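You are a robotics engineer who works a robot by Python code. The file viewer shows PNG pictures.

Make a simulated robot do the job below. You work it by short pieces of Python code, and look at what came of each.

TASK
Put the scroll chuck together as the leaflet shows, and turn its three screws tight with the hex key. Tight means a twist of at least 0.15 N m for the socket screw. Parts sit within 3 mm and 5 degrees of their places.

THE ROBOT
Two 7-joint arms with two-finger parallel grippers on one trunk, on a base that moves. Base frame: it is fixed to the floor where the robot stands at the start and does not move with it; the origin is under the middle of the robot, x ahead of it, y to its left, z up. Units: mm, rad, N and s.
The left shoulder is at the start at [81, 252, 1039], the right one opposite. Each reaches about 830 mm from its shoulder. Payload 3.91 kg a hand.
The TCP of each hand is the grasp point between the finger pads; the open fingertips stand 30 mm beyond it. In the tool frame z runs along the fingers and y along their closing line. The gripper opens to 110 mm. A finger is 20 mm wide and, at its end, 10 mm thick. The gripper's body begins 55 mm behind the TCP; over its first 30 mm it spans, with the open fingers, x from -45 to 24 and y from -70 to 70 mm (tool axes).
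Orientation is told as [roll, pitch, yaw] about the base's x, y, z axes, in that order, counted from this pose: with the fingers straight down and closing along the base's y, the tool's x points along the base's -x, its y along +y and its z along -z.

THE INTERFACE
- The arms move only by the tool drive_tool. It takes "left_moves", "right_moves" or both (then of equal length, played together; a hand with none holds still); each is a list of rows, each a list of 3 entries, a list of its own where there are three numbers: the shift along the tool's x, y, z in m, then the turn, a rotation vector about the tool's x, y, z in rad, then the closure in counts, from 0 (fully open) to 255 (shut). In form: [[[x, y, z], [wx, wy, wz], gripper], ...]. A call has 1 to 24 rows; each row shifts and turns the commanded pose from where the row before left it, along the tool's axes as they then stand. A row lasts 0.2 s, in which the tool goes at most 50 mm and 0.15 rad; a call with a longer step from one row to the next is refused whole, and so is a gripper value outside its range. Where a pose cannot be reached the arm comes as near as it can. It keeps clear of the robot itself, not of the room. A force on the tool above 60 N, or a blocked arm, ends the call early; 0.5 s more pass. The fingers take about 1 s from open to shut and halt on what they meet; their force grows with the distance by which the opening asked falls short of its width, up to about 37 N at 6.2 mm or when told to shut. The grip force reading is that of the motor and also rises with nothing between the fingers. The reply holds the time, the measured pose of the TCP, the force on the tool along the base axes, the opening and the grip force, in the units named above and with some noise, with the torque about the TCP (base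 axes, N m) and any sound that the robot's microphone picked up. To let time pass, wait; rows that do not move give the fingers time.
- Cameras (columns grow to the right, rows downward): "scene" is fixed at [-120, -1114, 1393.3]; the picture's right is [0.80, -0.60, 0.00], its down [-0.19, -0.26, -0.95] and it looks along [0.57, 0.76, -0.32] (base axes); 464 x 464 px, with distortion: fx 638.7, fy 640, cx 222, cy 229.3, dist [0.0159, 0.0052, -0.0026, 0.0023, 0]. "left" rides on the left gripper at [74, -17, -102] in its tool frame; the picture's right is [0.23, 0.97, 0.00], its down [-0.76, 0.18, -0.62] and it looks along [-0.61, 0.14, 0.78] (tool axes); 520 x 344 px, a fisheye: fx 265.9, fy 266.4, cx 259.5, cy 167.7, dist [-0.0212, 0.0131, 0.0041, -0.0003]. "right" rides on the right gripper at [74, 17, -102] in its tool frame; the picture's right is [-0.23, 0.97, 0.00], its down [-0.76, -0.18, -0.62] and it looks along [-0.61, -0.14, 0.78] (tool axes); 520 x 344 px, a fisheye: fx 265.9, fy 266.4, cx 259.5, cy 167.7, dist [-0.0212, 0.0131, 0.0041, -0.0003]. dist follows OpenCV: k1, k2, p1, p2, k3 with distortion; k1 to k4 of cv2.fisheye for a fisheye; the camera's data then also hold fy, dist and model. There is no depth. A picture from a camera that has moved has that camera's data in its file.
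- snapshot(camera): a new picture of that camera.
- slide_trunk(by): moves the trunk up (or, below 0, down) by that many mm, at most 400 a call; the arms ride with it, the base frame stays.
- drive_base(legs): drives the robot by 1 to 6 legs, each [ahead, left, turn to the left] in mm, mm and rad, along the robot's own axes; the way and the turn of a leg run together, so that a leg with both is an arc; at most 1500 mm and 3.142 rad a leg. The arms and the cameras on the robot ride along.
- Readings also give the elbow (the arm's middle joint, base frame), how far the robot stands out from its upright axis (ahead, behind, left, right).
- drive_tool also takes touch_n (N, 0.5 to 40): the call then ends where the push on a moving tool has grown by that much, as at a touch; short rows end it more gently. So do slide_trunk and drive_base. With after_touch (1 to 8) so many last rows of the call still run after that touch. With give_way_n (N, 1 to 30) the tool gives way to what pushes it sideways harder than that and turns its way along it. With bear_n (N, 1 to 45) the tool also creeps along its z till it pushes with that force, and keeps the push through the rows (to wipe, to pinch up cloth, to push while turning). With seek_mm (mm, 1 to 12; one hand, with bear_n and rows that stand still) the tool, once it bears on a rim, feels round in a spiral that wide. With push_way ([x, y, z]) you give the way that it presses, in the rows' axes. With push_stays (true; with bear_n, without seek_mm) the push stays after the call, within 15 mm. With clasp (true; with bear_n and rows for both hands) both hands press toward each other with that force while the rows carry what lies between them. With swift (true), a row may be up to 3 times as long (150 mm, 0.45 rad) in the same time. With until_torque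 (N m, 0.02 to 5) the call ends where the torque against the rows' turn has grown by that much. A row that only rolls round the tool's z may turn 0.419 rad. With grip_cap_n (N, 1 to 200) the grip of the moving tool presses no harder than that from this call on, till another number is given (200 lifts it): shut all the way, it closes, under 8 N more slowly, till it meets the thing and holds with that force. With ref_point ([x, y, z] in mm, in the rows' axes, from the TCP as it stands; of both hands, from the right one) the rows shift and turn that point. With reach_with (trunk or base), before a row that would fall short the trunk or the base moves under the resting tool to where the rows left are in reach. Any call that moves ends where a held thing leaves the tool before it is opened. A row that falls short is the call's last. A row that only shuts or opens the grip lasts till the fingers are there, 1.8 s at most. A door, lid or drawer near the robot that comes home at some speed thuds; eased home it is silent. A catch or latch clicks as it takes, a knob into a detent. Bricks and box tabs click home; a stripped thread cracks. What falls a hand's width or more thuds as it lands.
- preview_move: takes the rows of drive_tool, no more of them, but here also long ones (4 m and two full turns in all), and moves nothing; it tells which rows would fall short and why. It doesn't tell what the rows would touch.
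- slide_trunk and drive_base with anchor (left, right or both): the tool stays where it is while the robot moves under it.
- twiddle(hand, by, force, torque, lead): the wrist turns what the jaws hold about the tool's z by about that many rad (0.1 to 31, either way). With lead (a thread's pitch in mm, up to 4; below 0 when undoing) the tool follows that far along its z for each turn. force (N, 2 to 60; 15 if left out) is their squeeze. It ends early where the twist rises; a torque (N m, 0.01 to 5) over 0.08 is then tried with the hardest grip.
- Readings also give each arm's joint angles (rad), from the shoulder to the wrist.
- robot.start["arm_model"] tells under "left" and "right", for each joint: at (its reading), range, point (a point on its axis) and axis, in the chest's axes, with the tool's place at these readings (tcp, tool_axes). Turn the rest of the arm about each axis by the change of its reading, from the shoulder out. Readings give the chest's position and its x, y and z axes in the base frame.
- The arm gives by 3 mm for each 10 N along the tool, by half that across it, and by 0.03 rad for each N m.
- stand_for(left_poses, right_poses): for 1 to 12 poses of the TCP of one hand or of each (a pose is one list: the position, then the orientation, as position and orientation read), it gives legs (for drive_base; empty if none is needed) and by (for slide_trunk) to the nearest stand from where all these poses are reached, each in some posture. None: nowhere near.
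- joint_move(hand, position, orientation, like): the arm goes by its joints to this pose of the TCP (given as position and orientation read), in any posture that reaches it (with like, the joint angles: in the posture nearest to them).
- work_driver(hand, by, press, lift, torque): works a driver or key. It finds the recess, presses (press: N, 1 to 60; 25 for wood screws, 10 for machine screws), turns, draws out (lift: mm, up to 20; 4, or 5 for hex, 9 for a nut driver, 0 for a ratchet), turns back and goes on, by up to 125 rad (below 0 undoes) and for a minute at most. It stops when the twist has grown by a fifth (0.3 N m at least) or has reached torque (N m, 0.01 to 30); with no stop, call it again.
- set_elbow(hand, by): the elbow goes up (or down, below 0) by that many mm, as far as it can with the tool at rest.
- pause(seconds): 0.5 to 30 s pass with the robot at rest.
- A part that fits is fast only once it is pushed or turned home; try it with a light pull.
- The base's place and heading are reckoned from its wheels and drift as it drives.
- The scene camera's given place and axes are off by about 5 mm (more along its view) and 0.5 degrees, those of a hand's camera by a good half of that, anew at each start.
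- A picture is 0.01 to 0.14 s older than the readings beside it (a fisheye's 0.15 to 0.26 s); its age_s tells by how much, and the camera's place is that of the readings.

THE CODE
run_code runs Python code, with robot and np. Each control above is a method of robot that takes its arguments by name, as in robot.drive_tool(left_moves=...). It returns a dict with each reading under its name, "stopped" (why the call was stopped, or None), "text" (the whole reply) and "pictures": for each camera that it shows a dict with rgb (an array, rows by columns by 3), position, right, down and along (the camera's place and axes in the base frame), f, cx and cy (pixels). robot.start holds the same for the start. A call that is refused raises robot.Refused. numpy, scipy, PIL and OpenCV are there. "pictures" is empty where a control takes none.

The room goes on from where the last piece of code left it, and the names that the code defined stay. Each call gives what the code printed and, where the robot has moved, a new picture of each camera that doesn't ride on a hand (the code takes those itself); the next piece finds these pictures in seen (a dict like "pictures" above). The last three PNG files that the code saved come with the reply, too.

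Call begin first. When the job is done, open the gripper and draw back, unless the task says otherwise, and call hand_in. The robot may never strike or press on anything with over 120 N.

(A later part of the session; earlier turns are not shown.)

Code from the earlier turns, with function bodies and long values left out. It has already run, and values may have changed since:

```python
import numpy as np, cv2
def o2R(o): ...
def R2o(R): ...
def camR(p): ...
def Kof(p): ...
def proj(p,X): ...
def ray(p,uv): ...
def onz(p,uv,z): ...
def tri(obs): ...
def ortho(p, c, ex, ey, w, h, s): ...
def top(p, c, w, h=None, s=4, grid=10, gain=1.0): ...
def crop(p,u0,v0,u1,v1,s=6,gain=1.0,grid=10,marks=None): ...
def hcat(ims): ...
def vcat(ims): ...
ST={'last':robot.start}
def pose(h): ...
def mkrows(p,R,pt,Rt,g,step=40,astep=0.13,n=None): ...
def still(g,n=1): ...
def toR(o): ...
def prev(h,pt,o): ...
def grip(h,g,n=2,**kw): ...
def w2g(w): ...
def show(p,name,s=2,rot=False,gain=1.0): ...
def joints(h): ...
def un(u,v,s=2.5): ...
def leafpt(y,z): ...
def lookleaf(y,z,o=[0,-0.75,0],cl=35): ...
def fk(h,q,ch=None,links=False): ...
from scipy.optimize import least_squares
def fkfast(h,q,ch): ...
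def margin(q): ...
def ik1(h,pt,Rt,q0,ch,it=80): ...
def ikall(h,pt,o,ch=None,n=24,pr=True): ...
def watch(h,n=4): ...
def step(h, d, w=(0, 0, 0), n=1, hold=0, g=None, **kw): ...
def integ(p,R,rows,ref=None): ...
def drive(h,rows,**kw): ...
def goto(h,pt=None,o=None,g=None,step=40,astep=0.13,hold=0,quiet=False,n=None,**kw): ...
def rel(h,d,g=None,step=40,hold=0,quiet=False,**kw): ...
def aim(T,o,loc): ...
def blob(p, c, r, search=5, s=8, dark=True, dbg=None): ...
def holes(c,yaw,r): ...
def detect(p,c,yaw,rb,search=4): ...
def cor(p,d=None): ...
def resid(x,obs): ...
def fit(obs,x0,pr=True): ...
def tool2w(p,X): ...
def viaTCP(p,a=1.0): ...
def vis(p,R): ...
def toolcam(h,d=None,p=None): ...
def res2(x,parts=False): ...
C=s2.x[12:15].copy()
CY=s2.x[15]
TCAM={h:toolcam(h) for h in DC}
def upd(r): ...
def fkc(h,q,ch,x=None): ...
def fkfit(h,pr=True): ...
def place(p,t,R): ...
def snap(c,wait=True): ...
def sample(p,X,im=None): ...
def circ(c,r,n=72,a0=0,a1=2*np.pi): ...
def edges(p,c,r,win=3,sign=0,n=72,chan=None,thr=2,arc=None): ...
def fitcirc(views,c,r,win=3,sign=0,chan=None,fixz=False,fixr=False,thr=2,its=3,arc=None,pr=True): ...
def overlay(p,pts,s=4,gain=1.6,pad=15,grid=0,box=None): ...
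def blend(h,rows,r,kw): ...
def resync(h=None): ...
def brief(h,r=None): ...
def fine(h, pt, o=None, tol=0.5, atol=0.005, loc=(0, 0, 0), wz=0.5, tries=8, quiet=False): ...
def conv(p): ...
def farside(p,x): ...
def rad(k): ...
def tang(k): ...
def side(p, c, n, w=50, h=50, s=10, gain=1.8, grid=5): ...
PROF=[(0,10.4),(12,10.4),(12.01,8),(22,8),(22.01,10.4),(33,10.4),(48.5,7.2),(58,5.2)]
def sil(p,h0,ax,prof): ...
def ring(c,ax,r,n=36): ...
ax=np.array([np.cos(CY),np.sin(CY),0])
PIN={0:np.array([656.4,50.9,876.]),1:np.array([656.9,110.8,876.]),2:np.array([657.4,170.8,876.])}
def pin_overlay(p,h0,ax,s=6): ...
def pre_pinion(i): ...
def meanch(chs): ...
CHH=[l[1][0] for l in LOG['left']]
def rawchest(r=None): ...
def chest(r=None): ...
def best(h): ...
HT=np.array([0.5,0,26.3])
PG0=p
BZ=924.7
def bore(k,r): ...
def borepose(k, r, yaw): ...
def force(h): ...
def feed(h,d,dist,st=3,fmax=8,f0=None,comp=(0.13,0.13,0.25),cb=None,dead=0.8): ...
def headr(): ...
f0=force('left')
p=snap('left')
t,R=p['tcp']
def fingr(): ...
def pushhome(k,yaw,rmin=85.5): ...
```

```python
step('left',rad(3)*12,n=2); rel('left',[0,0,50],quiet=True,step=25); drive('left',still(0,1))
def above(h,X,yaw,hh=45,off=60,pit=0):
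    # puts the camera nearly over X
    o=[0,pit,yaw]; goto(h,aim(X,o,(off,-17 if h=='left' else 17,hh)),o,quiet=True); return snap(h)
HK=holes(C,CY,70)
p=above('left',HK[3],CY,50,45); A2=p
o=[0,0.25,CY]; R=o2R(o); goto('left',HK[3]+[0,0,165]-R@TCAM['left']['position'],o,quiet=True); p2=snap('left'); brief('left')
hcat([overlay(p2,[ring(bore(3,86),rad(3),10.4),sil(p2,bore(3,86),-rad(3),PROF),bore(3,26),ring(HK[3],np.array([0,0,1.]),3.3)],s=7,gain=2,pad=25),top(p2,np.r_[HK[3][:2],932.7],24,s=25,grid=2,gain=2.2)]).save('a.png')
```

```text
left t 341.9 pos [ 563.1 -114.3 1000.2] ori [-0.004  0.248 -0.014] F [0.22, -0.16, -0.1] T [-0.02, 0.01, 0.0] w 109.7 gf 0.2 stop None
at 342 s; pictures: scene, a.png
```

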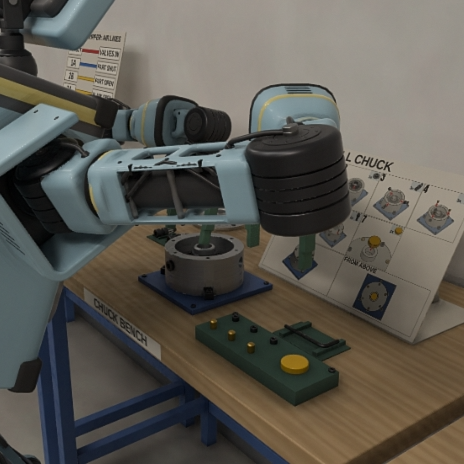

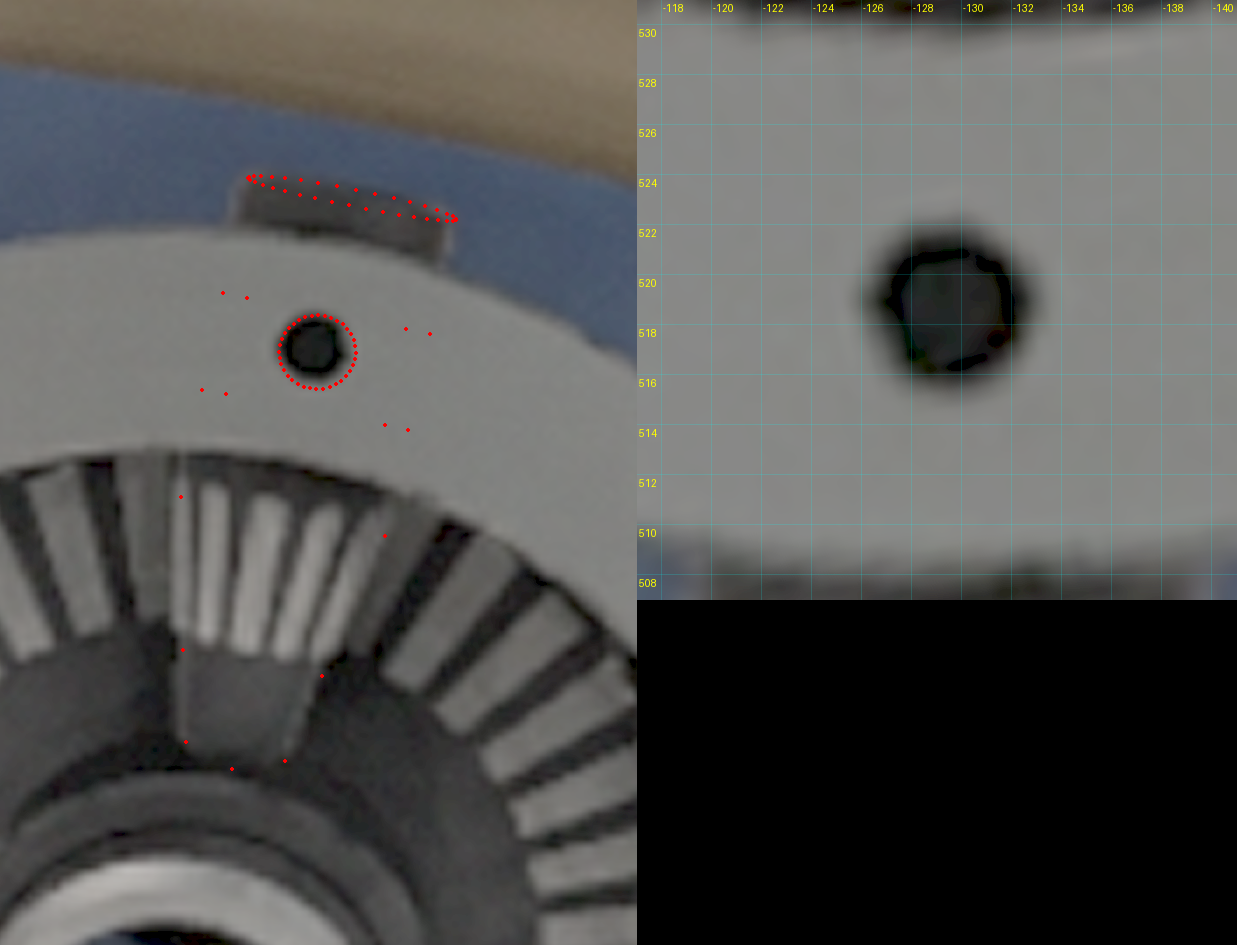

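```python
goto('right',[500,-520,1080],[0,0,0],quiet=True)
PIN[1]=np.array([656.6,110.0,876.]); PIN[2]=np.array([657.1,170.0,876.])
goto('left',[620,0,1010],[0,0,CY],quiet=True)
pre_pinion(1)
```

```text
fine 7 err [0.09 0.58 0.79] ang [ 1.8  -0.88  0.38]
fine 2 err [0.24 0.35 0.49] ang [ 1.99  1.18 -0.94]
left t 354.1 pos [656.9 109.7 901.7] ori [-0.002 -0.001 -0.008] F [-0.4, 0.0, 0.6] T [-0.01, -0.03, 0.03] w 35.2 gf 0.1 stop None
at 355 s; pictures: scene, a.png
```

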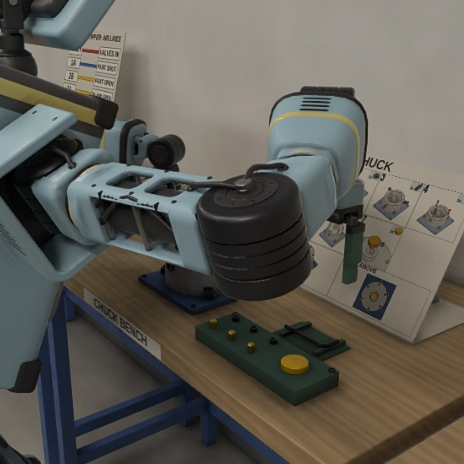

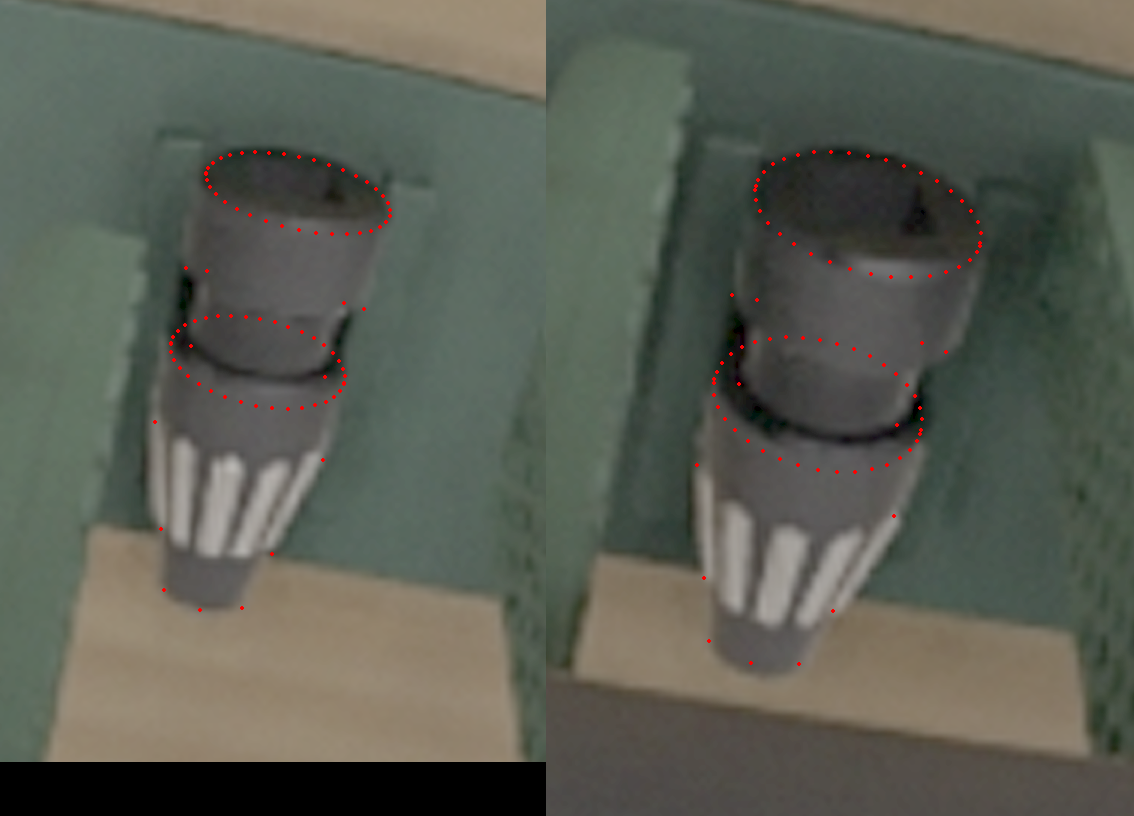

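```python
step('left',(0,0.6,0.3),hold=1)
grip('left',255,n=2); PG1=snap('left'); print(PG1['tcp'][1].T@(PIN[1]-PG1['tcp'][0]))
rel('left',[0,0,15],step=5,quiet=True); rel('left',[0,0,110],step=30,hold=2)
Y5=CY-4*np.pi/3
goto('left',[630,0,1030],[0,0,-2.0],quiet=True)
T=borepose(5,150,Y5)
r=prev('left',T+[0,0,75],[0,0,Y5]); 
q,e,P=ik1('left',T,o2R([0,0,Y5]),[1.8,0.1,-1.5,1.2,1.4,-1.5,-2.6],chest()); print(q,e,P)
```

```text
left t 356.1 pos [656.8 110.6 901.8] ori [-0.003 -0.002 -0.009] F [0.07, -0.11, 0.09] T [-0.01, -0.02, 0.02] w 21.0 gf 37.5 stop None
[ 0.41 -0.6  25.84]
left t 358.8 pos [ 655.6  110.1 1024.9] ori [-0.002 -0.001 -0.01 ] F [-0.35, 0.25, -0.82] T [0.0, 0.05, 0.01] w 21.0 gf 37.5 stop None
left hand would fall short: row 12 (row 12: the arm would meet the robot's body; short by 14.0 mm and 0.122 rad; no clear posture reaches the last pose from here; it does with the base 100.0 mm ahead and 0.0 to the left; it does with the tool turned by [-0.07, -0.244, 0.0] rad about the base axes; with reach_with the robot looks for a place from which the rows are in reach)
[ 1.89 -0.35 -1.62  0.78  1.55 -1.51 -3.  ] 17.410641151282224 [[ 205.92   80.65 1181.52]
 [ 206.21  150.65 1181.53]
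 [ 299.5   115.65 1175.61]
 [ 506.6     5.82 1160.84]
 [ 575.02  -70.62 1153.99]
 [ 662.52 -259.78 1140.9 ]
 [ 662.58 -259.8  1085.93]]
at 362 s; pictures: scene
```

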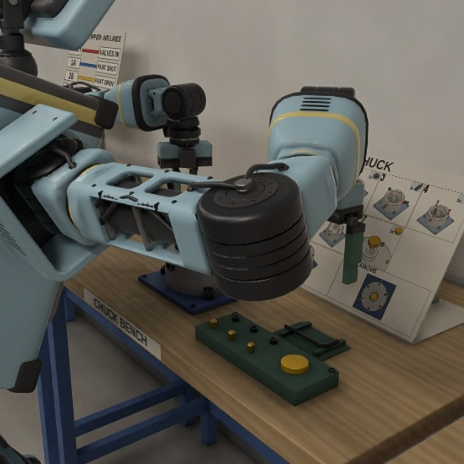

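```python
Y1=CY-2*np.pi/3; HT=np.array([0.4,0,25.9]); BZ=925.1
goto('left',borepose(1,150,Y1)+[0,0,70],[0,0,Y1],step=35,quiet=True)
goto('left',borepose(1,150,Y1),[0,0,Y1],step=20,quiet=True)
fine('left',bore(1,144),[0,0,Y1],loc=HT,wz=1)
p=snap('left'); t,R=p['tcp']
overlay(p,[sil(p,t+R@HT,-R[:,0],PROF),ring(t+R@HT,R[:,0],10.4),ring(bore(1,79.5),rad(1),11)],s=6,gain=2,pad=25).save('a.png'); brief('left'); joints('left')
```

```text
fine 7 err [ 0.21 -0.15 -0.32] ang [1.48 0.55 0.06]
left t 371.1 pos [661.1  -5.4 950.1] ori [-0.001 -0.001 -2.103] F [-0.21, -0.31, -1.16] T [0.01, 0.01, 0.0] w 21.0 gf 37.4 stop None
left [1.827, 0.45, -1.522, 1.632, 1.457, -1.571, -0.92] elbow [516.7, 265.2, 1140.2] trunk [-441.0, 74.0]
at 371 s; pictures: scene, a.png
```

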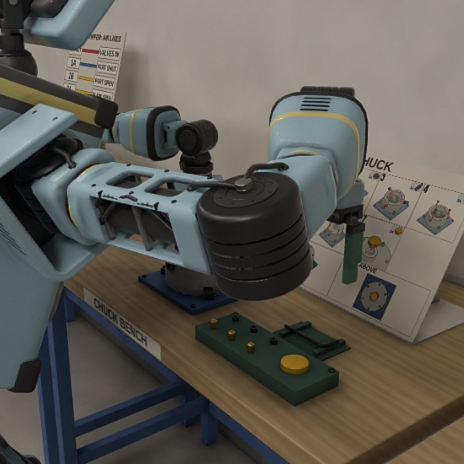

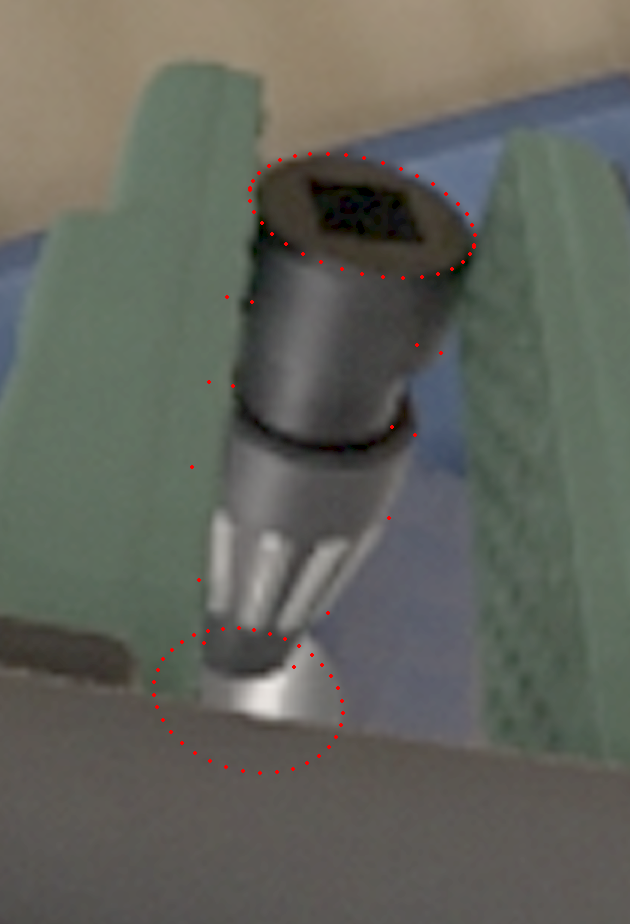

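```python
f0=force('left'); ok=feed('left',-rad(1),20,st=10,f0=f0,cb=headr) and feed('left',-rad(1),33,st=3,f0=f0,cb=headr)
if ok: pushhome(1,Y1,rmin=86.5)
```

```text
10.0 [657.3 -15.8 950.7] F [ 0.2  0.4 -0.1] ax 0.4 [0.03, -0.04, -0.02] r 133.1 z 924.8
  20.0 [651.3 -23.9 950.5] F [-0.4 -0.2  0.3] ax -0.3 [0.0, -0.04, -0.02] r 123.1 z 924.6
  3.0 [649.9 -27.6 951.2] F [ 0.   0.1 -0.1] ax 0.1 [0.02, -0.02, 0.01] r 119.2 z 925.3
  6.0 [648.3 -30.  951. ] F [-0.2  0.1 -0.4] ax -0.0 [0.06, -0.04, 0.01] r 116.3 z 925.1
  9.0 [647.4 -30.8 951. ] F [ 0.7  0.1 -0. ] ax 0.4 [0.0, 0.01, 0.0] r 115.2 z 925.1
  12.0 [645.3 -34.1 951.1] F [0.4 0.1 0.1] ax 0.3 [0.02, -0.05, 0.03] r 111.2 z 925.2
  15.0 [643.3 -36.9 951.2] F [ 1.1 -0.1  0.1] ax 0.5 [-0.01, -0.09, 0.04] r 107.8 z 925.3
  18.0 [641.6 -40.2 950.8] F [ 1.5 -0.   1.2] ax 0.7 [0.03, -0.03, 0.01] r 104.1 z 924.9
  21.0 [640.6 -42.3 951. ] F [1.6 0.4 1.1] ax 1.1 [-0.01, -0.06, 0.03] r 101.8 z 925.1
  24.0 [639.2 -45.3 950.6] F [1.2 0.1 1.1] ax 0.6 [-0.01, -0.04, 0.07] r 98.5 z 924.7
  27.0 [637.6 -47.3 951.5] F [ 3.2 -0.5 -0.2] ax 1.2 [0.02, -0.07, 0.08] r 95.9 z 925.6
  30.0 [635.6 -49.9 951.2] F [ 1.6 -0.1  1.2] ax 0.7 [-0.02, -0.04, 0.04] r 92.7 z 925.3
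  33.0 [634.7 -52.6 950.5] F [0.4 0.4 0.8] ax 0.6 [-0.02, -0.02, -0.02] r 90.0 z 924.6
  1.0 [641.1 -40.3 950.5] F [-0.2  0.3 -0.6] ax 0.2 [-0.02, 0.01, -0.02] finger r 93.3 z 924.5
  2.0 [641.3 -40.1 951.6] F [-0.2 -0.2 -0.1] ax -0.2 [0.02, -0.01, 0.01] finger r 93.7 z 925.6
  3.0 [640.1 -41.3 950.7] F [-0.2  0.1 -0.4] ax -0.0 [-0.02, 0.0, 0.03] finger r 91.9 z 924.7
  4.0 [640.6 -43.4 951.5] F [0.  0.4 0.1] ax 0.3 [0.0, 0.03, 0.01] finger r 90.4 z 925.6
  5.0 [639.5 -43.9 951.2] F [ 0.4 -0.2 -0.6] ax 0.1 [0.04, 0.0, 0.01] finger r 89.4 z 925.2
  6.0 [639.3 -44.9 950.5] F [-0.6  0.4  0.3] ax 0.0 [0.01, 0.01, 0.0] finger r 88.5 z 924.5
  7.0 [638.7 -45.7 950.6] F [-0.1  0.6 -0.3] ax 0.5 [0.02, 0.01, 0.0] finger r 87.5 z 924.6
  8.0 [639.1 -47.  950.6] F [ 0.2  0.4 -0.4] ax 0.5 [0.03, 0.02, 0.03] finger r 86.6 z 924.7
  8.5 [639.1 -46.9 950.6] F [ 0.   0.2 -0.2] ax 0.2 [-0.01, -0.01, -0.02] finger r 86.6 z 924.7
at 394 s; pictures: scene
```

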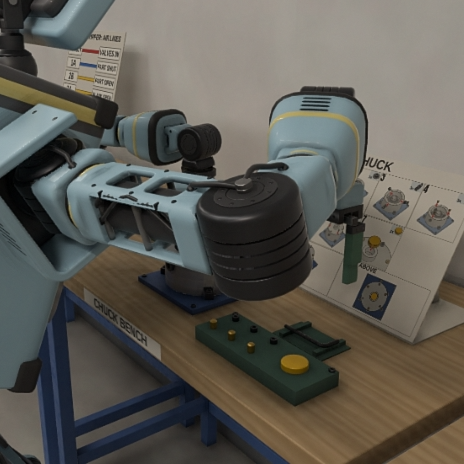

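```python
feed('left',-rad(1),2.1,st=0.7,fmax=1.8,cb=fingr,comp=(0,0,0),f0=np.zeros(3))
step('left',rad(1)*12,n=2); rel('left',[0,0,55],quiet=True,step=25); drive('left',still(0,1))
def viewpinion(h,k,yaw):
    o=[0,0.2,yaw]; R=o2R(o); goto(h,holes(C,CY,70)[k]+[0,0,170]-R@TCAM[h]['position'],o,quiet=True); p2=snap(h)
    return overlay(p2,[ring(bore(k,86),rad(k),10.4),sil(p2,bore(k,86),-rad(k),PROF),bore(k,26),ring(holes(C,CY,70)[k],np.array([0,0,1.]),3.3)],s=7,gain=2,pad=25)
viewpinion('left',1,Y1).save('a.png')
```

```text
0.7 [638.6 -47.3 950.6] F [ 1.1  1.4 -0.2] ax 1.8 [0.07, -0.03, 0.01] finger r 86.1 z 924.6
  1.4 [638.1 -47.  950.8] F [1.5 2.4 0.5] ax 2.8 [0.08, -0.05, 0.01] finger r 86.1 z 924.8
halt None
at 399 s; pictures: scene, a.png
```

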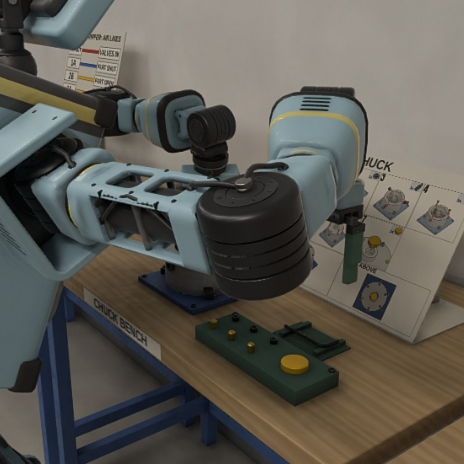

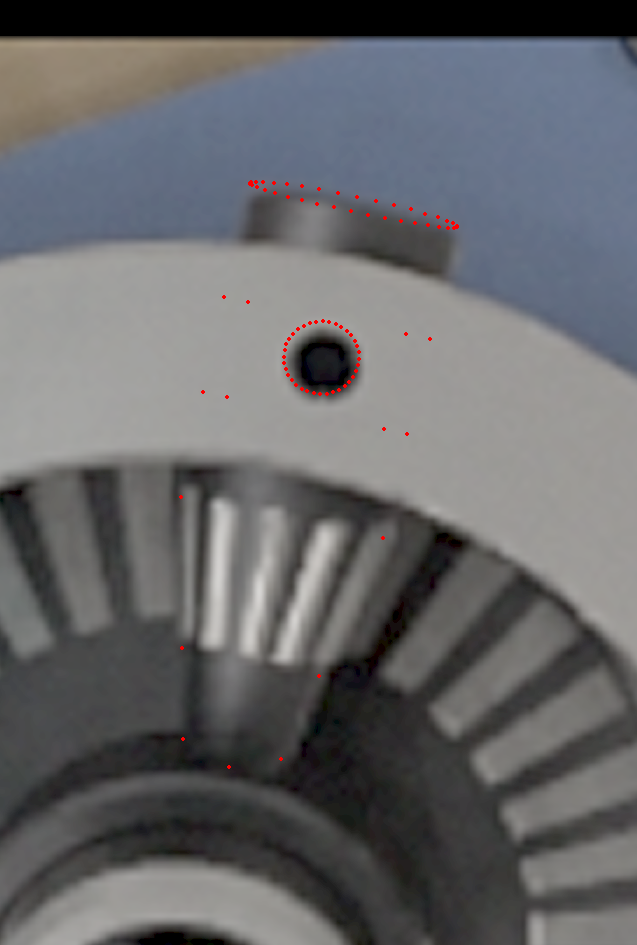

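```python
Y5=CY-np.pi/3
for r_,dz in ((143,55),(143,0),(90,0)):
    T=bore(5,r_)+[0,0,26+dz]; print(T); prev('left',T,[0,0,Y5])
print(robot.stand_for(left_poses=[list(map(float,np.r_[bore(5,150)+[0,0,26+dz],0,0,Y5])) for dz in (0,70)]+[[657.,170.,902.,0,0,3.13]])['text'])
```

```text
[ 659.43 -254.07 1006.1 ]
left hand would fall short: row 12 (row 12: the arm would meet the robot's body; short by 12.0 mm and 0.087 rad; no clear posture reaches the last pose from here; it does with the base 100.0 mm ahead and 0.0 to the left; it does with the tool turned by [-0.07, -0.244, 0.0] rad about the base axes; with reach_with the robot looks for a place from which the rows are in reach)
[ 659.43 -254.07  951.1 ]
left hand would fall short: row 12 (row 12: the arm would meet the robot's body; short by 12.0 mm and 0.087 rad; no clear posture reaches the last pose from here; it does with the base 100.0 mm ahead and 0.0 to the left; it does with the tool turned by [-0.07, -0.244, 0.0] rad about the base axes; with reach_with the robot looks for a place from which the rows are in reach)
[ 633.32 -207.94  951.1 ]
every row is in reach
legs: [[75.0, -75.0, 0.0]]
by: 0.0
at 399 s; pictures: scene
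```

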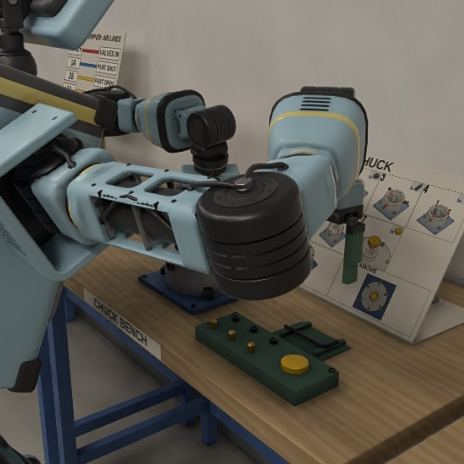

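```python
goto('left',[650,60,1010],[0,0,-2.6],quiet=True)
o=[0,0,CY-np.pi]; T=PIN[2]+[0.5,0.4,25.9]
goto('left',T+[0,0,40],o,g=w2g(36),quiet=True,hold=2); p1=snap('left')
fine('left',T+[0,0,22],o)
goto('left',T,o,step=5,touch_n=5,quiet=True); fine('left',T,o); brief('left'); p2=snap('left')
hcat([pin_overlay(p,PIN[2],ax,s=5) for p in (p1,p2)]).save('a.png'); joints('left')
```

```text
fine 3 err [ 0.17 -0.02 -0.14] ang [-1.28 -1.98  0.3 ]
fine 2 err [ 0.44 -0.22  0.02] ang [-2.08 -1.81  1.43]
left t 408.1 pos [657.2 170.6 901.9] ori [-0.002 -0.002  3.132] F [-0.2, -0.3, 0.5] T [-0.02, 0.02, -0.01] w 36.0 gf 0.0 stop None
left [1.745, 0.871, -1.55, 1.733, 1.414, -1.457, -2.276] elbow [438.8, 384.8, 1131.3] trunk [-441.0, 74.0]
at 409 s; pictures: scene, a.png
```

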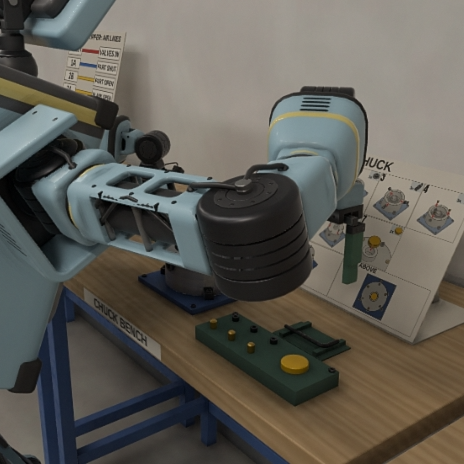

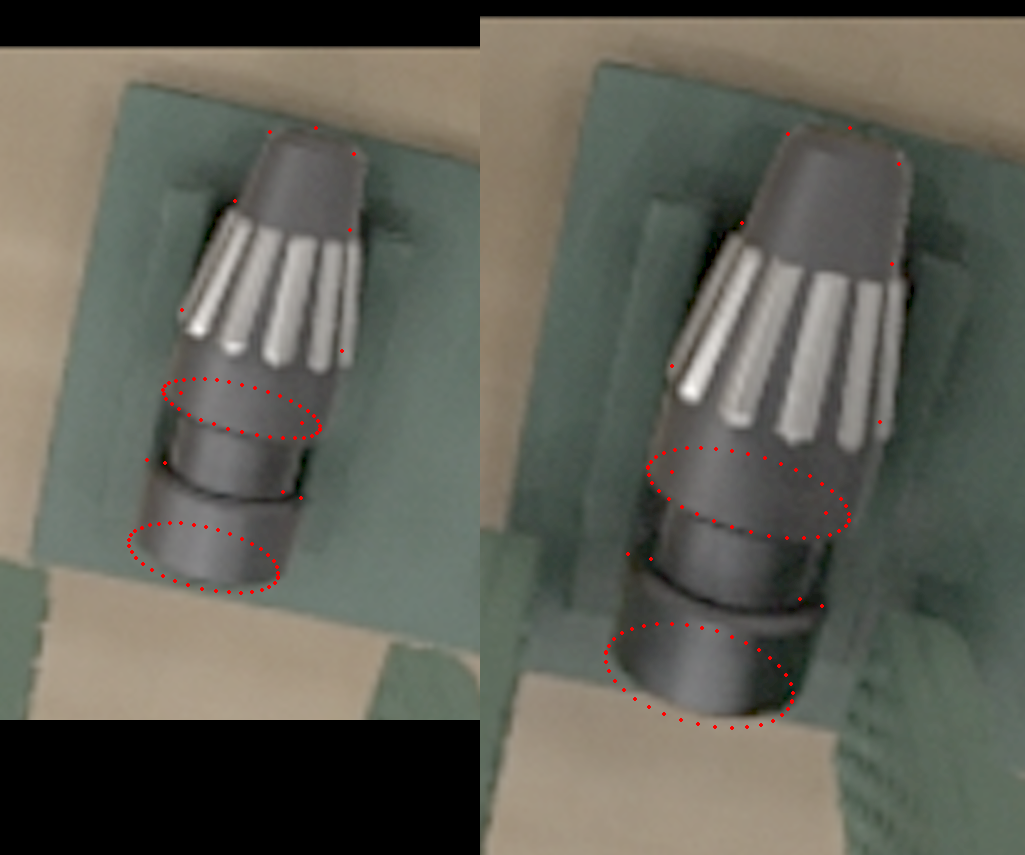

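```python
step('left',(0.8,-0.6,0),hold=1)
grip('left',255,n=2); PG2=snap('left'); print(PG2['tcp'][1].T@(PIN[2]+[0.8,0,0]-PG2['tcp'][0]))
rel('left',[0,0,15],step=5,quiet=True); rel('left',[0,0,110],step=30,hold=2)
goto('left',[620,60,1030],[0,0,-1.6],quiet=True)
def base(legs):
    r=upd(robot.drive_base(legs=legs)); print(r['robot x, y, heading'],r['stopped']); CHH.clear(); CHH.append(rawchest()[0]); upd(robot.pause(seconds=1.0)); resync()
base([[0,-70,0]])
def locate(views,zfix=True,search=5,z=None,ks=range(6),rads=None):
    c=C.copy() if z is None else np.r_[C[:2],z]
    O=[(p,[d for d in detect(p,c,CY,70,search) if d[0] in ks]) for p in views]
    def f(x):
        H=holes(np.r_[x[:2],x[3]],x[2],70); return np.r_[np.concatenate([proj(p,H[k])[0]-uv for p,o in O for k,uv,s in o]),(x[3]-c[2])*(10 if zfix else 0.01)]
    s=least_squares(f,np.r_[c[:2],CY,c[2]],loss='soft_l1'); print('located',s.x[[0,1,3]],'yaw %.4f'%s.x[2],'n',[len(o) for p,o in O],'rms %.2f'%s.fun.std()); return s.x
vs=[]
for yaw,loc in ((-1.05,(-50,0,80)),(-0.3,(-50,0,80)),(-1.8,(-50,0,80))):
    o=[0,0,yaw]; goto('left',aim(C,o,loc),o,quiet=True); vs.append(snap('left')); locate(vs[-1:])
x=locate(vs,zfix=False)
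```

```text
left t 410.1 pos [658.9 169.9 901.8] ori [-0.001 -0.001  3.133] F [0.05, 0.19, -0.08] T [0.01, -0.03, 0.01] w 20.8 gf 36.9 stop None
[-0.72  0.27 25.77]
left t 412.9 pos [ 660.9  169.9 1027.8] ori [-0.002 -0.003  3.132] F [-0.39, 0.15, -0.75] T [0.01, 0.02, 0.0] w 20.8 gf 36.6 stop None
[155.8, -166.3, -0.005] None
located [ 587.87 -129.64  947.55] yaw -0.0087 n [3] rms 0.18
located [ 587.74 -129.62  947.56] yaw -0.0107 n [5] rms 0.07
located [ 588.69 -129.28  947.56] yaw -0.0090 n [3] rms 0.05
located [ 588.19 -129.76  946.89] yaw -0.0103 n [3, 5, 3] rms 0.27
at 426 s; pictures: scene
```

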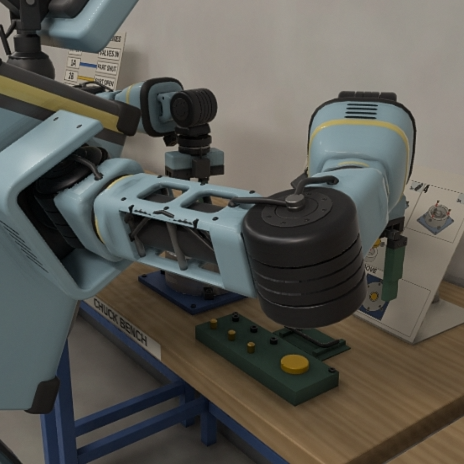

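```python
C[:2]=[588.1,-129.6]; CY=-0.0097; Y5=CY-np.pi/3; HT=np.array([-0.6,0,25.8])
goto('left',borepose(5,148,Y5)+[0,0,70],[0,0,Y5],step=35)
goto('left',borepose(5,148,Y5),[0,0,Y5],step=15,touch_n=8)
fine('left',bore(5,144),[0,0,Y5],loc=HT,wz=1)
p=snap('left'); t,R=p['tcp']
overlay(p,[sil(p,t+R@HT,R[:,0],PROF),ring(t+R@HT,R[:,0],10.4),ring(bore(5,79.5),rad(5),11)],s=6,gain=2,pad=25).save('a.png'); brief('left'); joints('left')
```

```text
left t 427.3 pos [ 657.8 -257.9 1023. ] ori [-0.001 -0.003 -1.055] F [1.0, 0.1, -1.5] T [-0.05, -0.02, 0.04] w 20.8 gf 37.4 stop None
left t 430.6 pos [ 660.3 -259.8  951.4] ori [-0.002 -0.003 -1.059] F [-0.8, -0.3, -1.5] T [-0.01, -0.03, 0.05] w 20.8 gf 37.3 stop None
fine 4 err [-0.05  0.11  0.15] ang [4.43 1.02 1.16]
left t 433.6 pos [ 658.6 -254.5  950.7] ori [-0.001 -0.004 -1.058] F [0.27, -0.37, -1.03] T [-0.05, 0.0, 0.0] w 20.8 gf 37.4 stop None
left [1.861, -0.075, -1.566, 1.171, 1.48, -1.541, 0.194] elbow [534.7, 26.8, 1153.1] trunk [-440.0, 74.0]
at 434 s; pictures: scene, a.png
```

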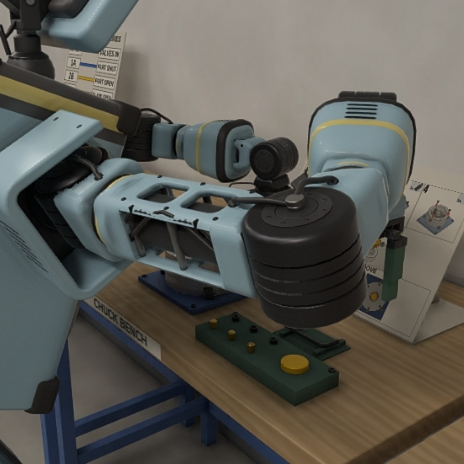

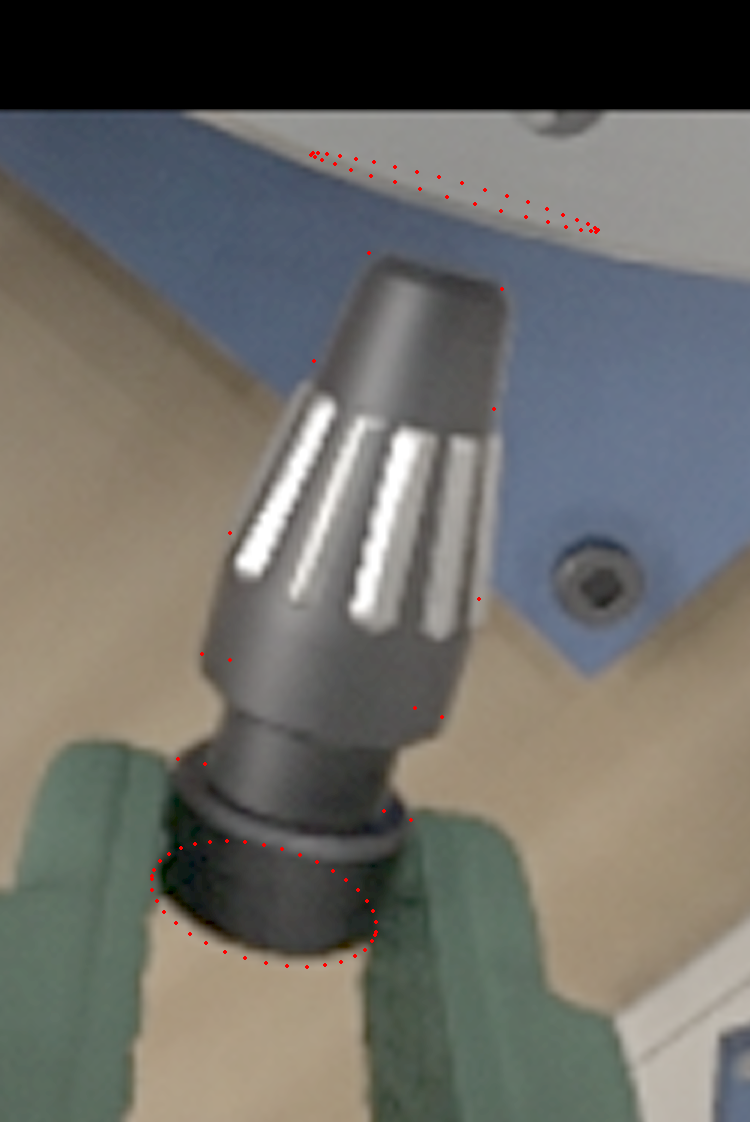

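```python
f0=force('left'); ok=feed('left',-rad(5),20,st=10,f0=f0,cb=headr) and feed('left',-rad(5),32,st=3,f0=f0,cb=headr)
def fingr():
    t,R=best('left'); X=t+R@[10,0,26]; return 'finger r %.1f z %.1f'%(np.linalg.norm((X-C)[:2]),X[2])
if ok:
    drive('left',still(w2g(34),2)); step('left',rad(5)*26,n=2); drive('left',still(255,1))
    fine('left',bore(5,95),[0,0,Y5],loc=(10,0,24.5),tol=0.7,quiet=True)
    feed('left',-rad(5),10.5,st=0.8,fmax=2.0,cb=fingr,comp=(0,0,0),f0=np.zeros(3))
    step('left',rad(5)*12,n=2); rel('left',[0,0,55],quiet=True,step=25); drive('left',still(0,1))
    goto('left',aim(C,[0,0,Y5],(0,0,90)),[0,0,Y5],quiet=True); p=snap('left'); A3=p
    overlay(p,[ring(bore(k,86),rad(k),10.4) for k in(1,3,5)]+[sil(p,bore(k,86),-rad(k),PROF) for k in (1,3,5)],s=4.5,gain=1.8).save('a.png')
```

```text
10.0 [ 653.5 -245.4  951.2] F [-0.4  0.9 -0.2] ax -1.0 [-0.03, -0.01, 0.01] r 133.7 z 925.4
  20.0 [ 648.4 -238.3  949.8] F [-0.8  0.1  0.2] ax -0.5 [-0.05, 0.02, -0.04] r 125.1 z 924.0
  3.0 [ 647.9 -234.9  948.9] F [-0.2  0.4 -0.1] ax -0.4 [-0.01, -0.02, -0.01] r 121.8 z 923.1
  6.0 [ 646.4 -232.8  950.2] F [-0.6  0.5  0.5] ax -0.7 [-0.03, -0.04, -0.01] r 119.3 z 924.4
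  9.0 [ 644.8 -229.8  950.4] F [-0.2  0.6 -0.1] ax -0.6 [0.0, -0.04, -0.01] r 115.8 z 924.6
  12.0 [ 643.2 -227.3  950.6] F [0.4 0.6 0.5] ax -0.3 [-0.02, -0.07, -0.03] r 112.9 z 924.8
  15.0 [ 641.4 -224.8  951.2] F [2.6 0.4 2.2] ax 0.9 [0.06, -0.07, -0.05] r 109.9 z 925.4
  18.0 [ 639.8 -221.5  951.7] F [1.9 0.8 2. ] ax 0.3 [0.0, -0.05, -0.06] r 106.1 z 926.0
  21.0 [ 639.1 -218.9  951.2] F [ 0.4 -0.1  0.5] ax 0.3 [0.0, 0.02, 0.01] r 103.6 z 925.4
  24.0 [ 637.1 -215.4  951.3] F [0.4 0.5 1. ] ax -0.2 [-0.02, -0.03, 0.02] r 99.5 z 925.5
  27.0 [ 635.1 -212.3  951.3] F [0.6 0.3 1. ] ax 0.0 [0.01, -0.02, -0.01] r 95.8 z 925.5
  30.0 [ 634.4 -210.2  951.2] F [1.4 0.3 1. ] ax 0.4 [-0.03, -0.05, -0.02] r 93.7 z 925.4
  32.0 [ 632.7 -209.   951.2] F [1.1 0.6 1.5] ax -0.0 [-0.01, -0.08, -0.04] r 91.8 z 925.4
  0.8 [ 638.9 -221.   949.6] F [ 0.  -0.1  0.1] ax 0.1 [0.04, 0.03, -0.01] finger r 94.5 z 923.7
  1.6 [ 638.8 -219.2  950.4] F [-0.3 -0.1 -0.2] ax -0.1 [0.0, -0.01, -0.03] finger r 92.9 z 924.4
  2.4 [ 638.8 -219.2  950.4] F [ 0.1 -0.2 -0.1] ax 0.2 [-0.03, -0.03, 0.03] finger r 92.9 z 924.4
  3.2 [ 637.9 -216.7  950.4] F [-0.4 -0.5 -0.4] ax 0.2 [-0.01, 0.01, 0.01] finger r 90.2 z 924.4
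  4.0 [ 637.5 -216.3  950.8] F [ 0.2 -0.1  0.4] ax 0.2 [0.03, -0.02, -0.01] finger r 89.7 z 924.8
  4.8 [ 637.6 -216.3  950.8] F [0.1 0.  0.2] ax 0.0 [-0.01, -0.01, -0.02] finger r 89.7 z 924.8
  5.6 [ 637.3 -215.8  949.9] F [ 0.3 -0.4 -0.1] ax 0.5 [0.03, -0.03, 0.04] finger r 89.2 z 923.9
  6.4 [ 636.7 -214.8  950.1] F [ 0.3 -0.3 -0.4] ax 0.5 [-0.01, -0.02, 0.03] finger r 88.0 z 924.1
  7.2 [ 635.7 -214.3  950.1] F [0.1 0.  0.4] ax -0.0 [-0.01, -0.01, 0.02] finger r 87.1 z 924.1
  8.0 [ 635.7 -214.3  950.1] F [ 0.2 -0.6 -0.1] ax 0.6 [-0.01, 0.03, 0.02] finger r 87.1 z 924.1
  8.8 [ 635.3 -213.4  950.2] F [0.2 0.3 0.3] ax -0.1 [0.0, 0.01, -0.03] finger r 86.1 z 924.2
  9.6 [ 635.4 -212.9  950.3] F [ 1.2 -2.2  0.3] ax 2.5 [-0.06, -0.05, -0.02] finger r 85.8 z 924.3
halt None
at 460 s; pictures: scene, a.png
```

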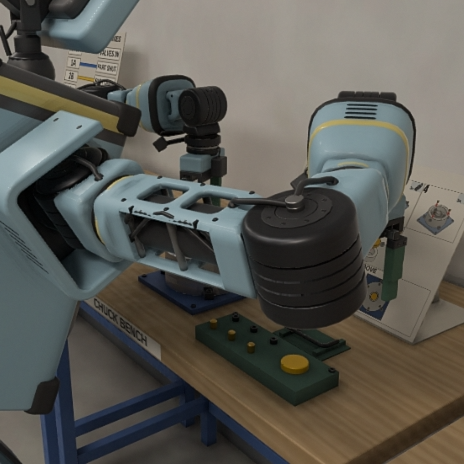

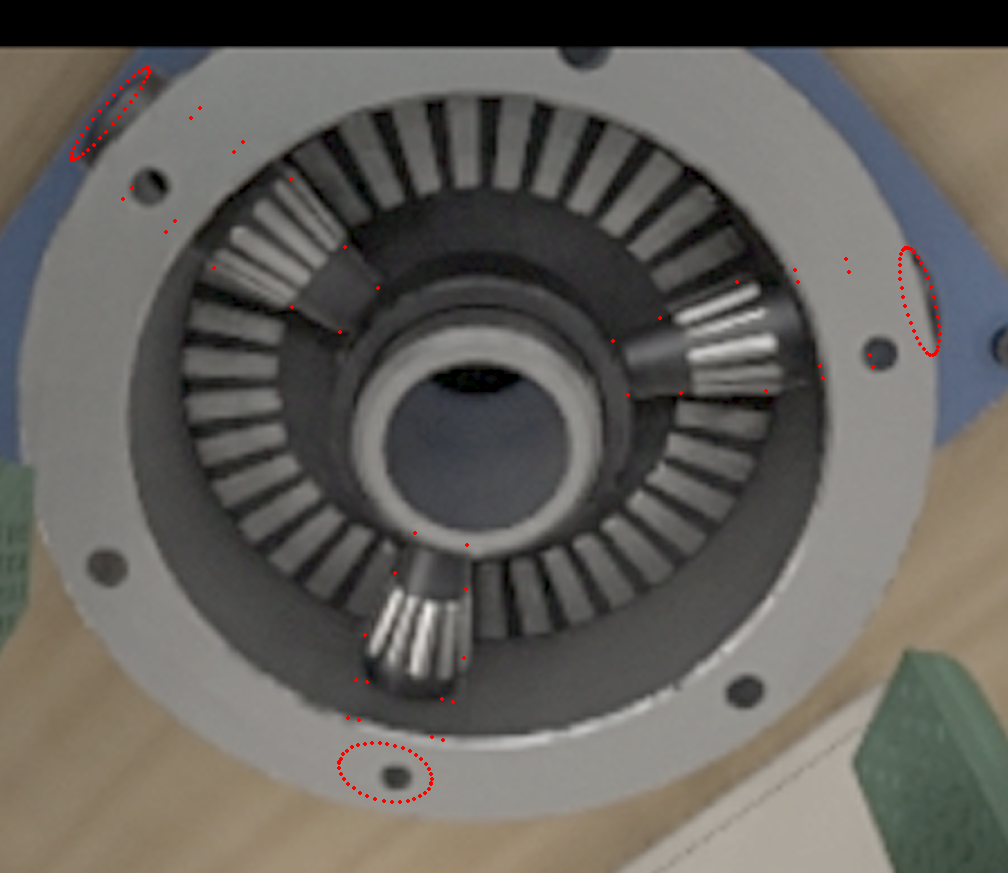

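```python
goto('left',[580,180,1070],[0,0,0],quiet=True)
base([[0,65,0]])
TR=np.array([485,-385,895.]); TV=[]
for yaw,loc in [(0,(-20,0,110)),(0,(0,0,65)),(1.57,(-20,0,70)),(1.57,(20,0,65))]:
    o=[0,0,yaw]; goto('right',aim(TR,o,loc),o,quiet=True); TV.append(snap('right')); joints('right')
vcat([hcat([top(p,TR,180,110,s=5,gain=1.8) for p in TV[:2]]),hcat([top(p,TR,180,110,s=5,gain=1.8) for p in TV[2:]])]).save('a.png')
show(TV[0],'b.png',2.5,True,1.6)
```

```text
[153.3, -102.0, -0.01] None
right [2.265, 1.239, -1.864, 2.471, 1.637, -1.496, 1.211] elbow [333.3, -662.7, 1217.3] trunk [-440.0, 75.0]
right [2.145, 1.197, -1.915, 2.414, 1.496, -1.41, 1.206] elbow [349.1, -656.9, 1204.8] trunk [-440.0, 75.0]
right [2.314, 1.283, -2.026, 2.421, 1.539, -1.414, -0.457] elbow [322.3, -665.9, 1202.4] trunk [-435.0, 79.0]
right [2.288, 1.127, -2.042, 2.435, 1.525, -1.353, -0.297] elbow [366.8, -642.9, 1219.2] trunk [-441.0, 73.0]
at 473 s; pictures: scene, a.png, b.png
```

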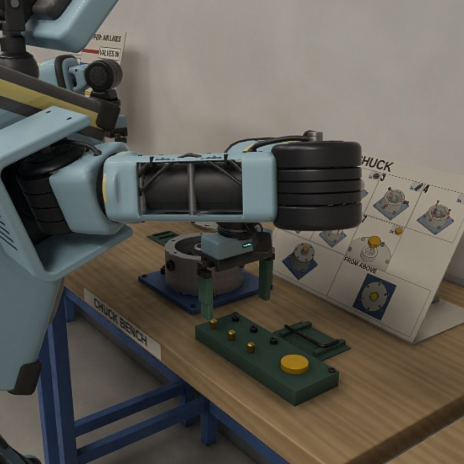

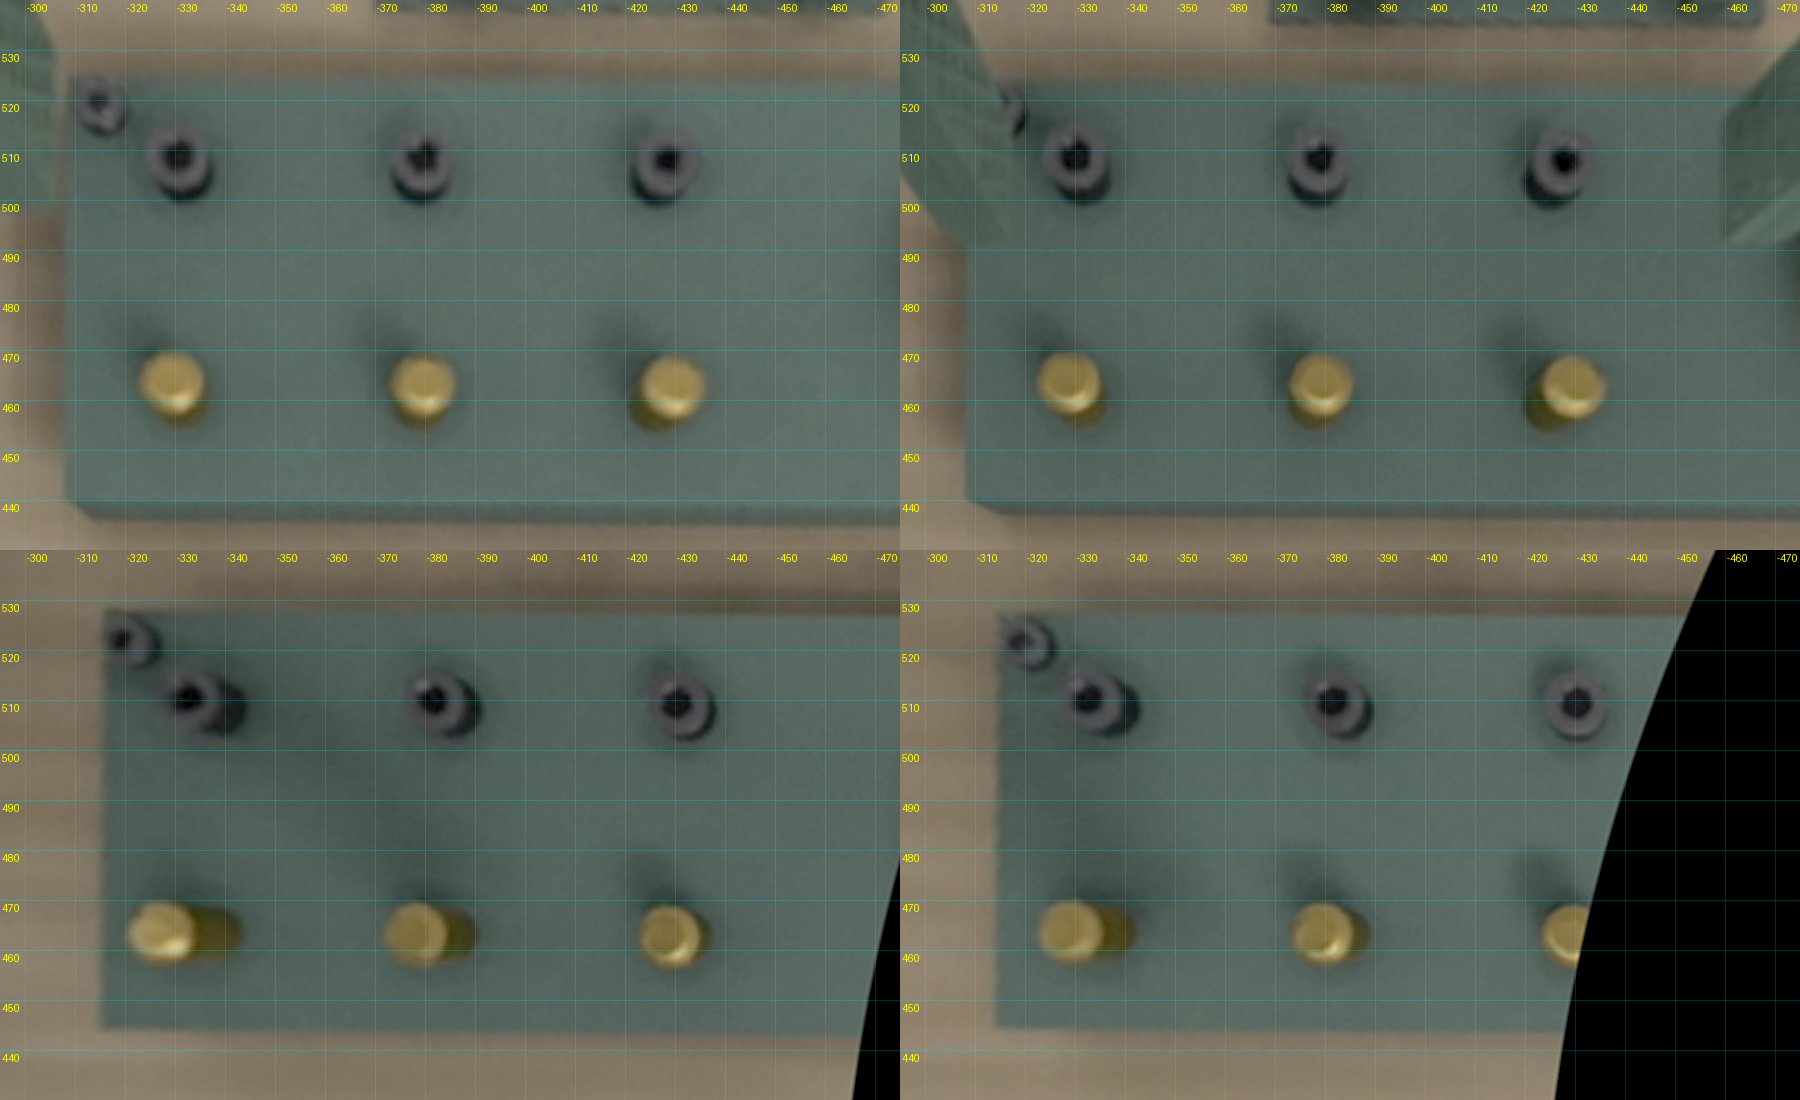

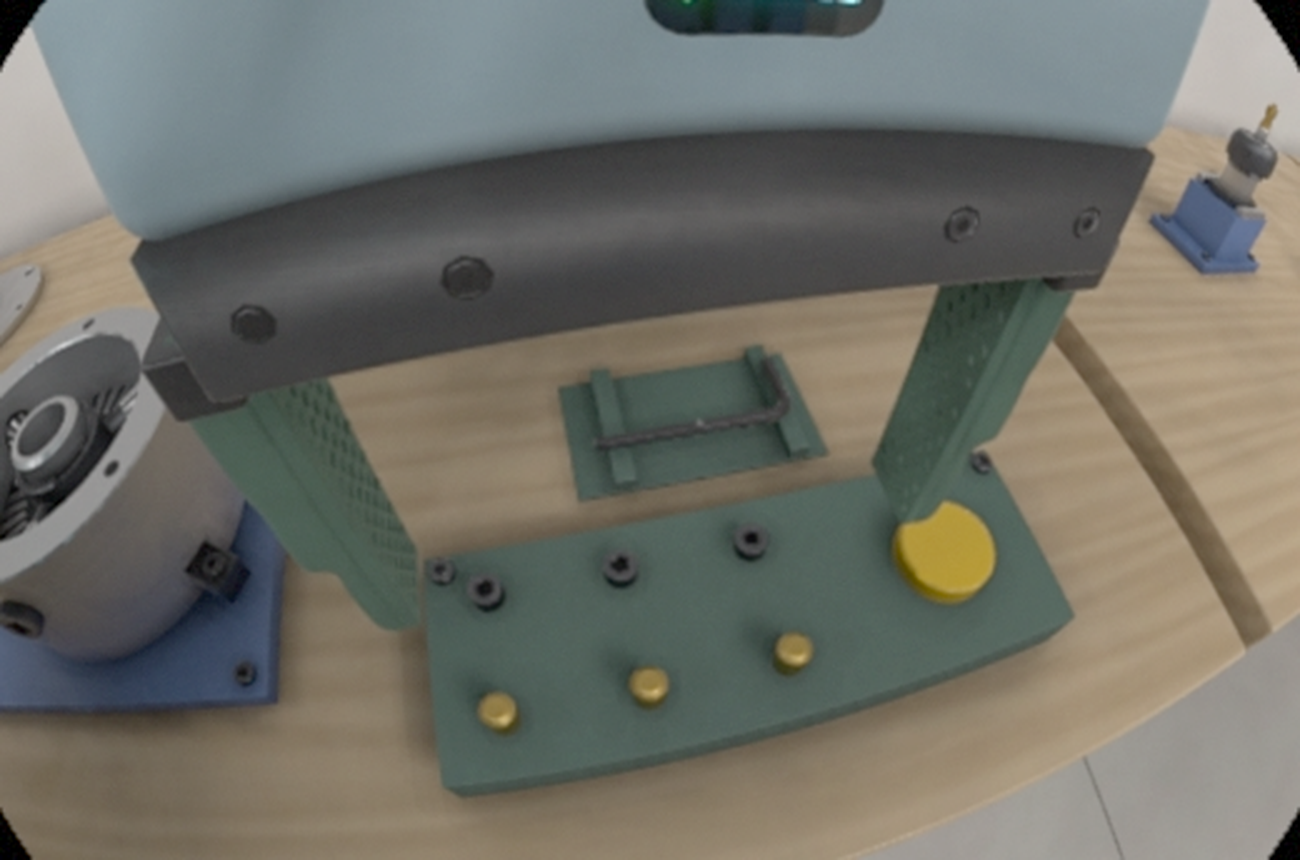

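```python
fkfit('right')
PINS=[fitcirc(TV,[463.3-0.5*i,-329.8-50*i,896],6,win=2.5,sign=-1,chan=[1,0,0]) for i in range(3)]
SCR=[fitcirc(TV,[510-0.5*i,-331-50*i,892],3.1,win=1.8,sign=1) for i in range(3)]
for X in [(524.5,-308.3),(439.5,-308)]: pass
print('tray corner',tri([(TV[0],proj(TV[0],[524.5,-308.3,895])[0]),(TV[2],proj(TV[2],[528.3,-315.7,895])[0]),(TV[3],proj(TV[3],[528.3,-314.2,895])[0])]))
ims=[]
for p in TV[:3]:
    ims.append(overlay(p,[circ(x[:3],x[3],24) for x in PINS[:1]+SCR[:1]]+[circ(np.r_[PINS[0][:2],884],6,24),circ(np.r_[SCR[0][:2],884],6.5,24),circ(SCR[0][:3],6.5,24)],s=7,gain=2))
hcat(ims).save('a.png')
```

```text
right 37 [-1.02 -1.23  0.34  0.31  1.16  0.86  0.37 -0.31 -0.83  0.15 -0.36  0.4  -0.21  0.94 -0.04  0.5 ] res [0.88 0.63 1.11 0.71 1.18 1.06]
circle [ 463.53 -329.39  896.44    5.68] n [72, 72, 72, 72] mad 0.39
circle [ 463.14 -379.34  896.46    5.91] n [72, 72, 72, 72] mad 0.30
circle [ 462.81 -429.21  895.55    5.7 ] n [72, 72, 72, 40] mad 0.20
circle [ 511.14 -329.73  890.99    3.08] n [72, 72, 72, 72] mad 0.30
circle [ 511.   -379.54  890.6     3.01] n [72, 72, 72, 72] mad 0.21
circle [ 510.28 -429.55  891.05    2.91] n [72, 72, 72, 72] mad 0.20
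tray corner (array([ 532.62, -304.89,  883.05]), [array([0.3, 0.7]), array([ 0.1, -0.6]), array([0.6, 0.1])])
at 473 s; pictures: a.png
```

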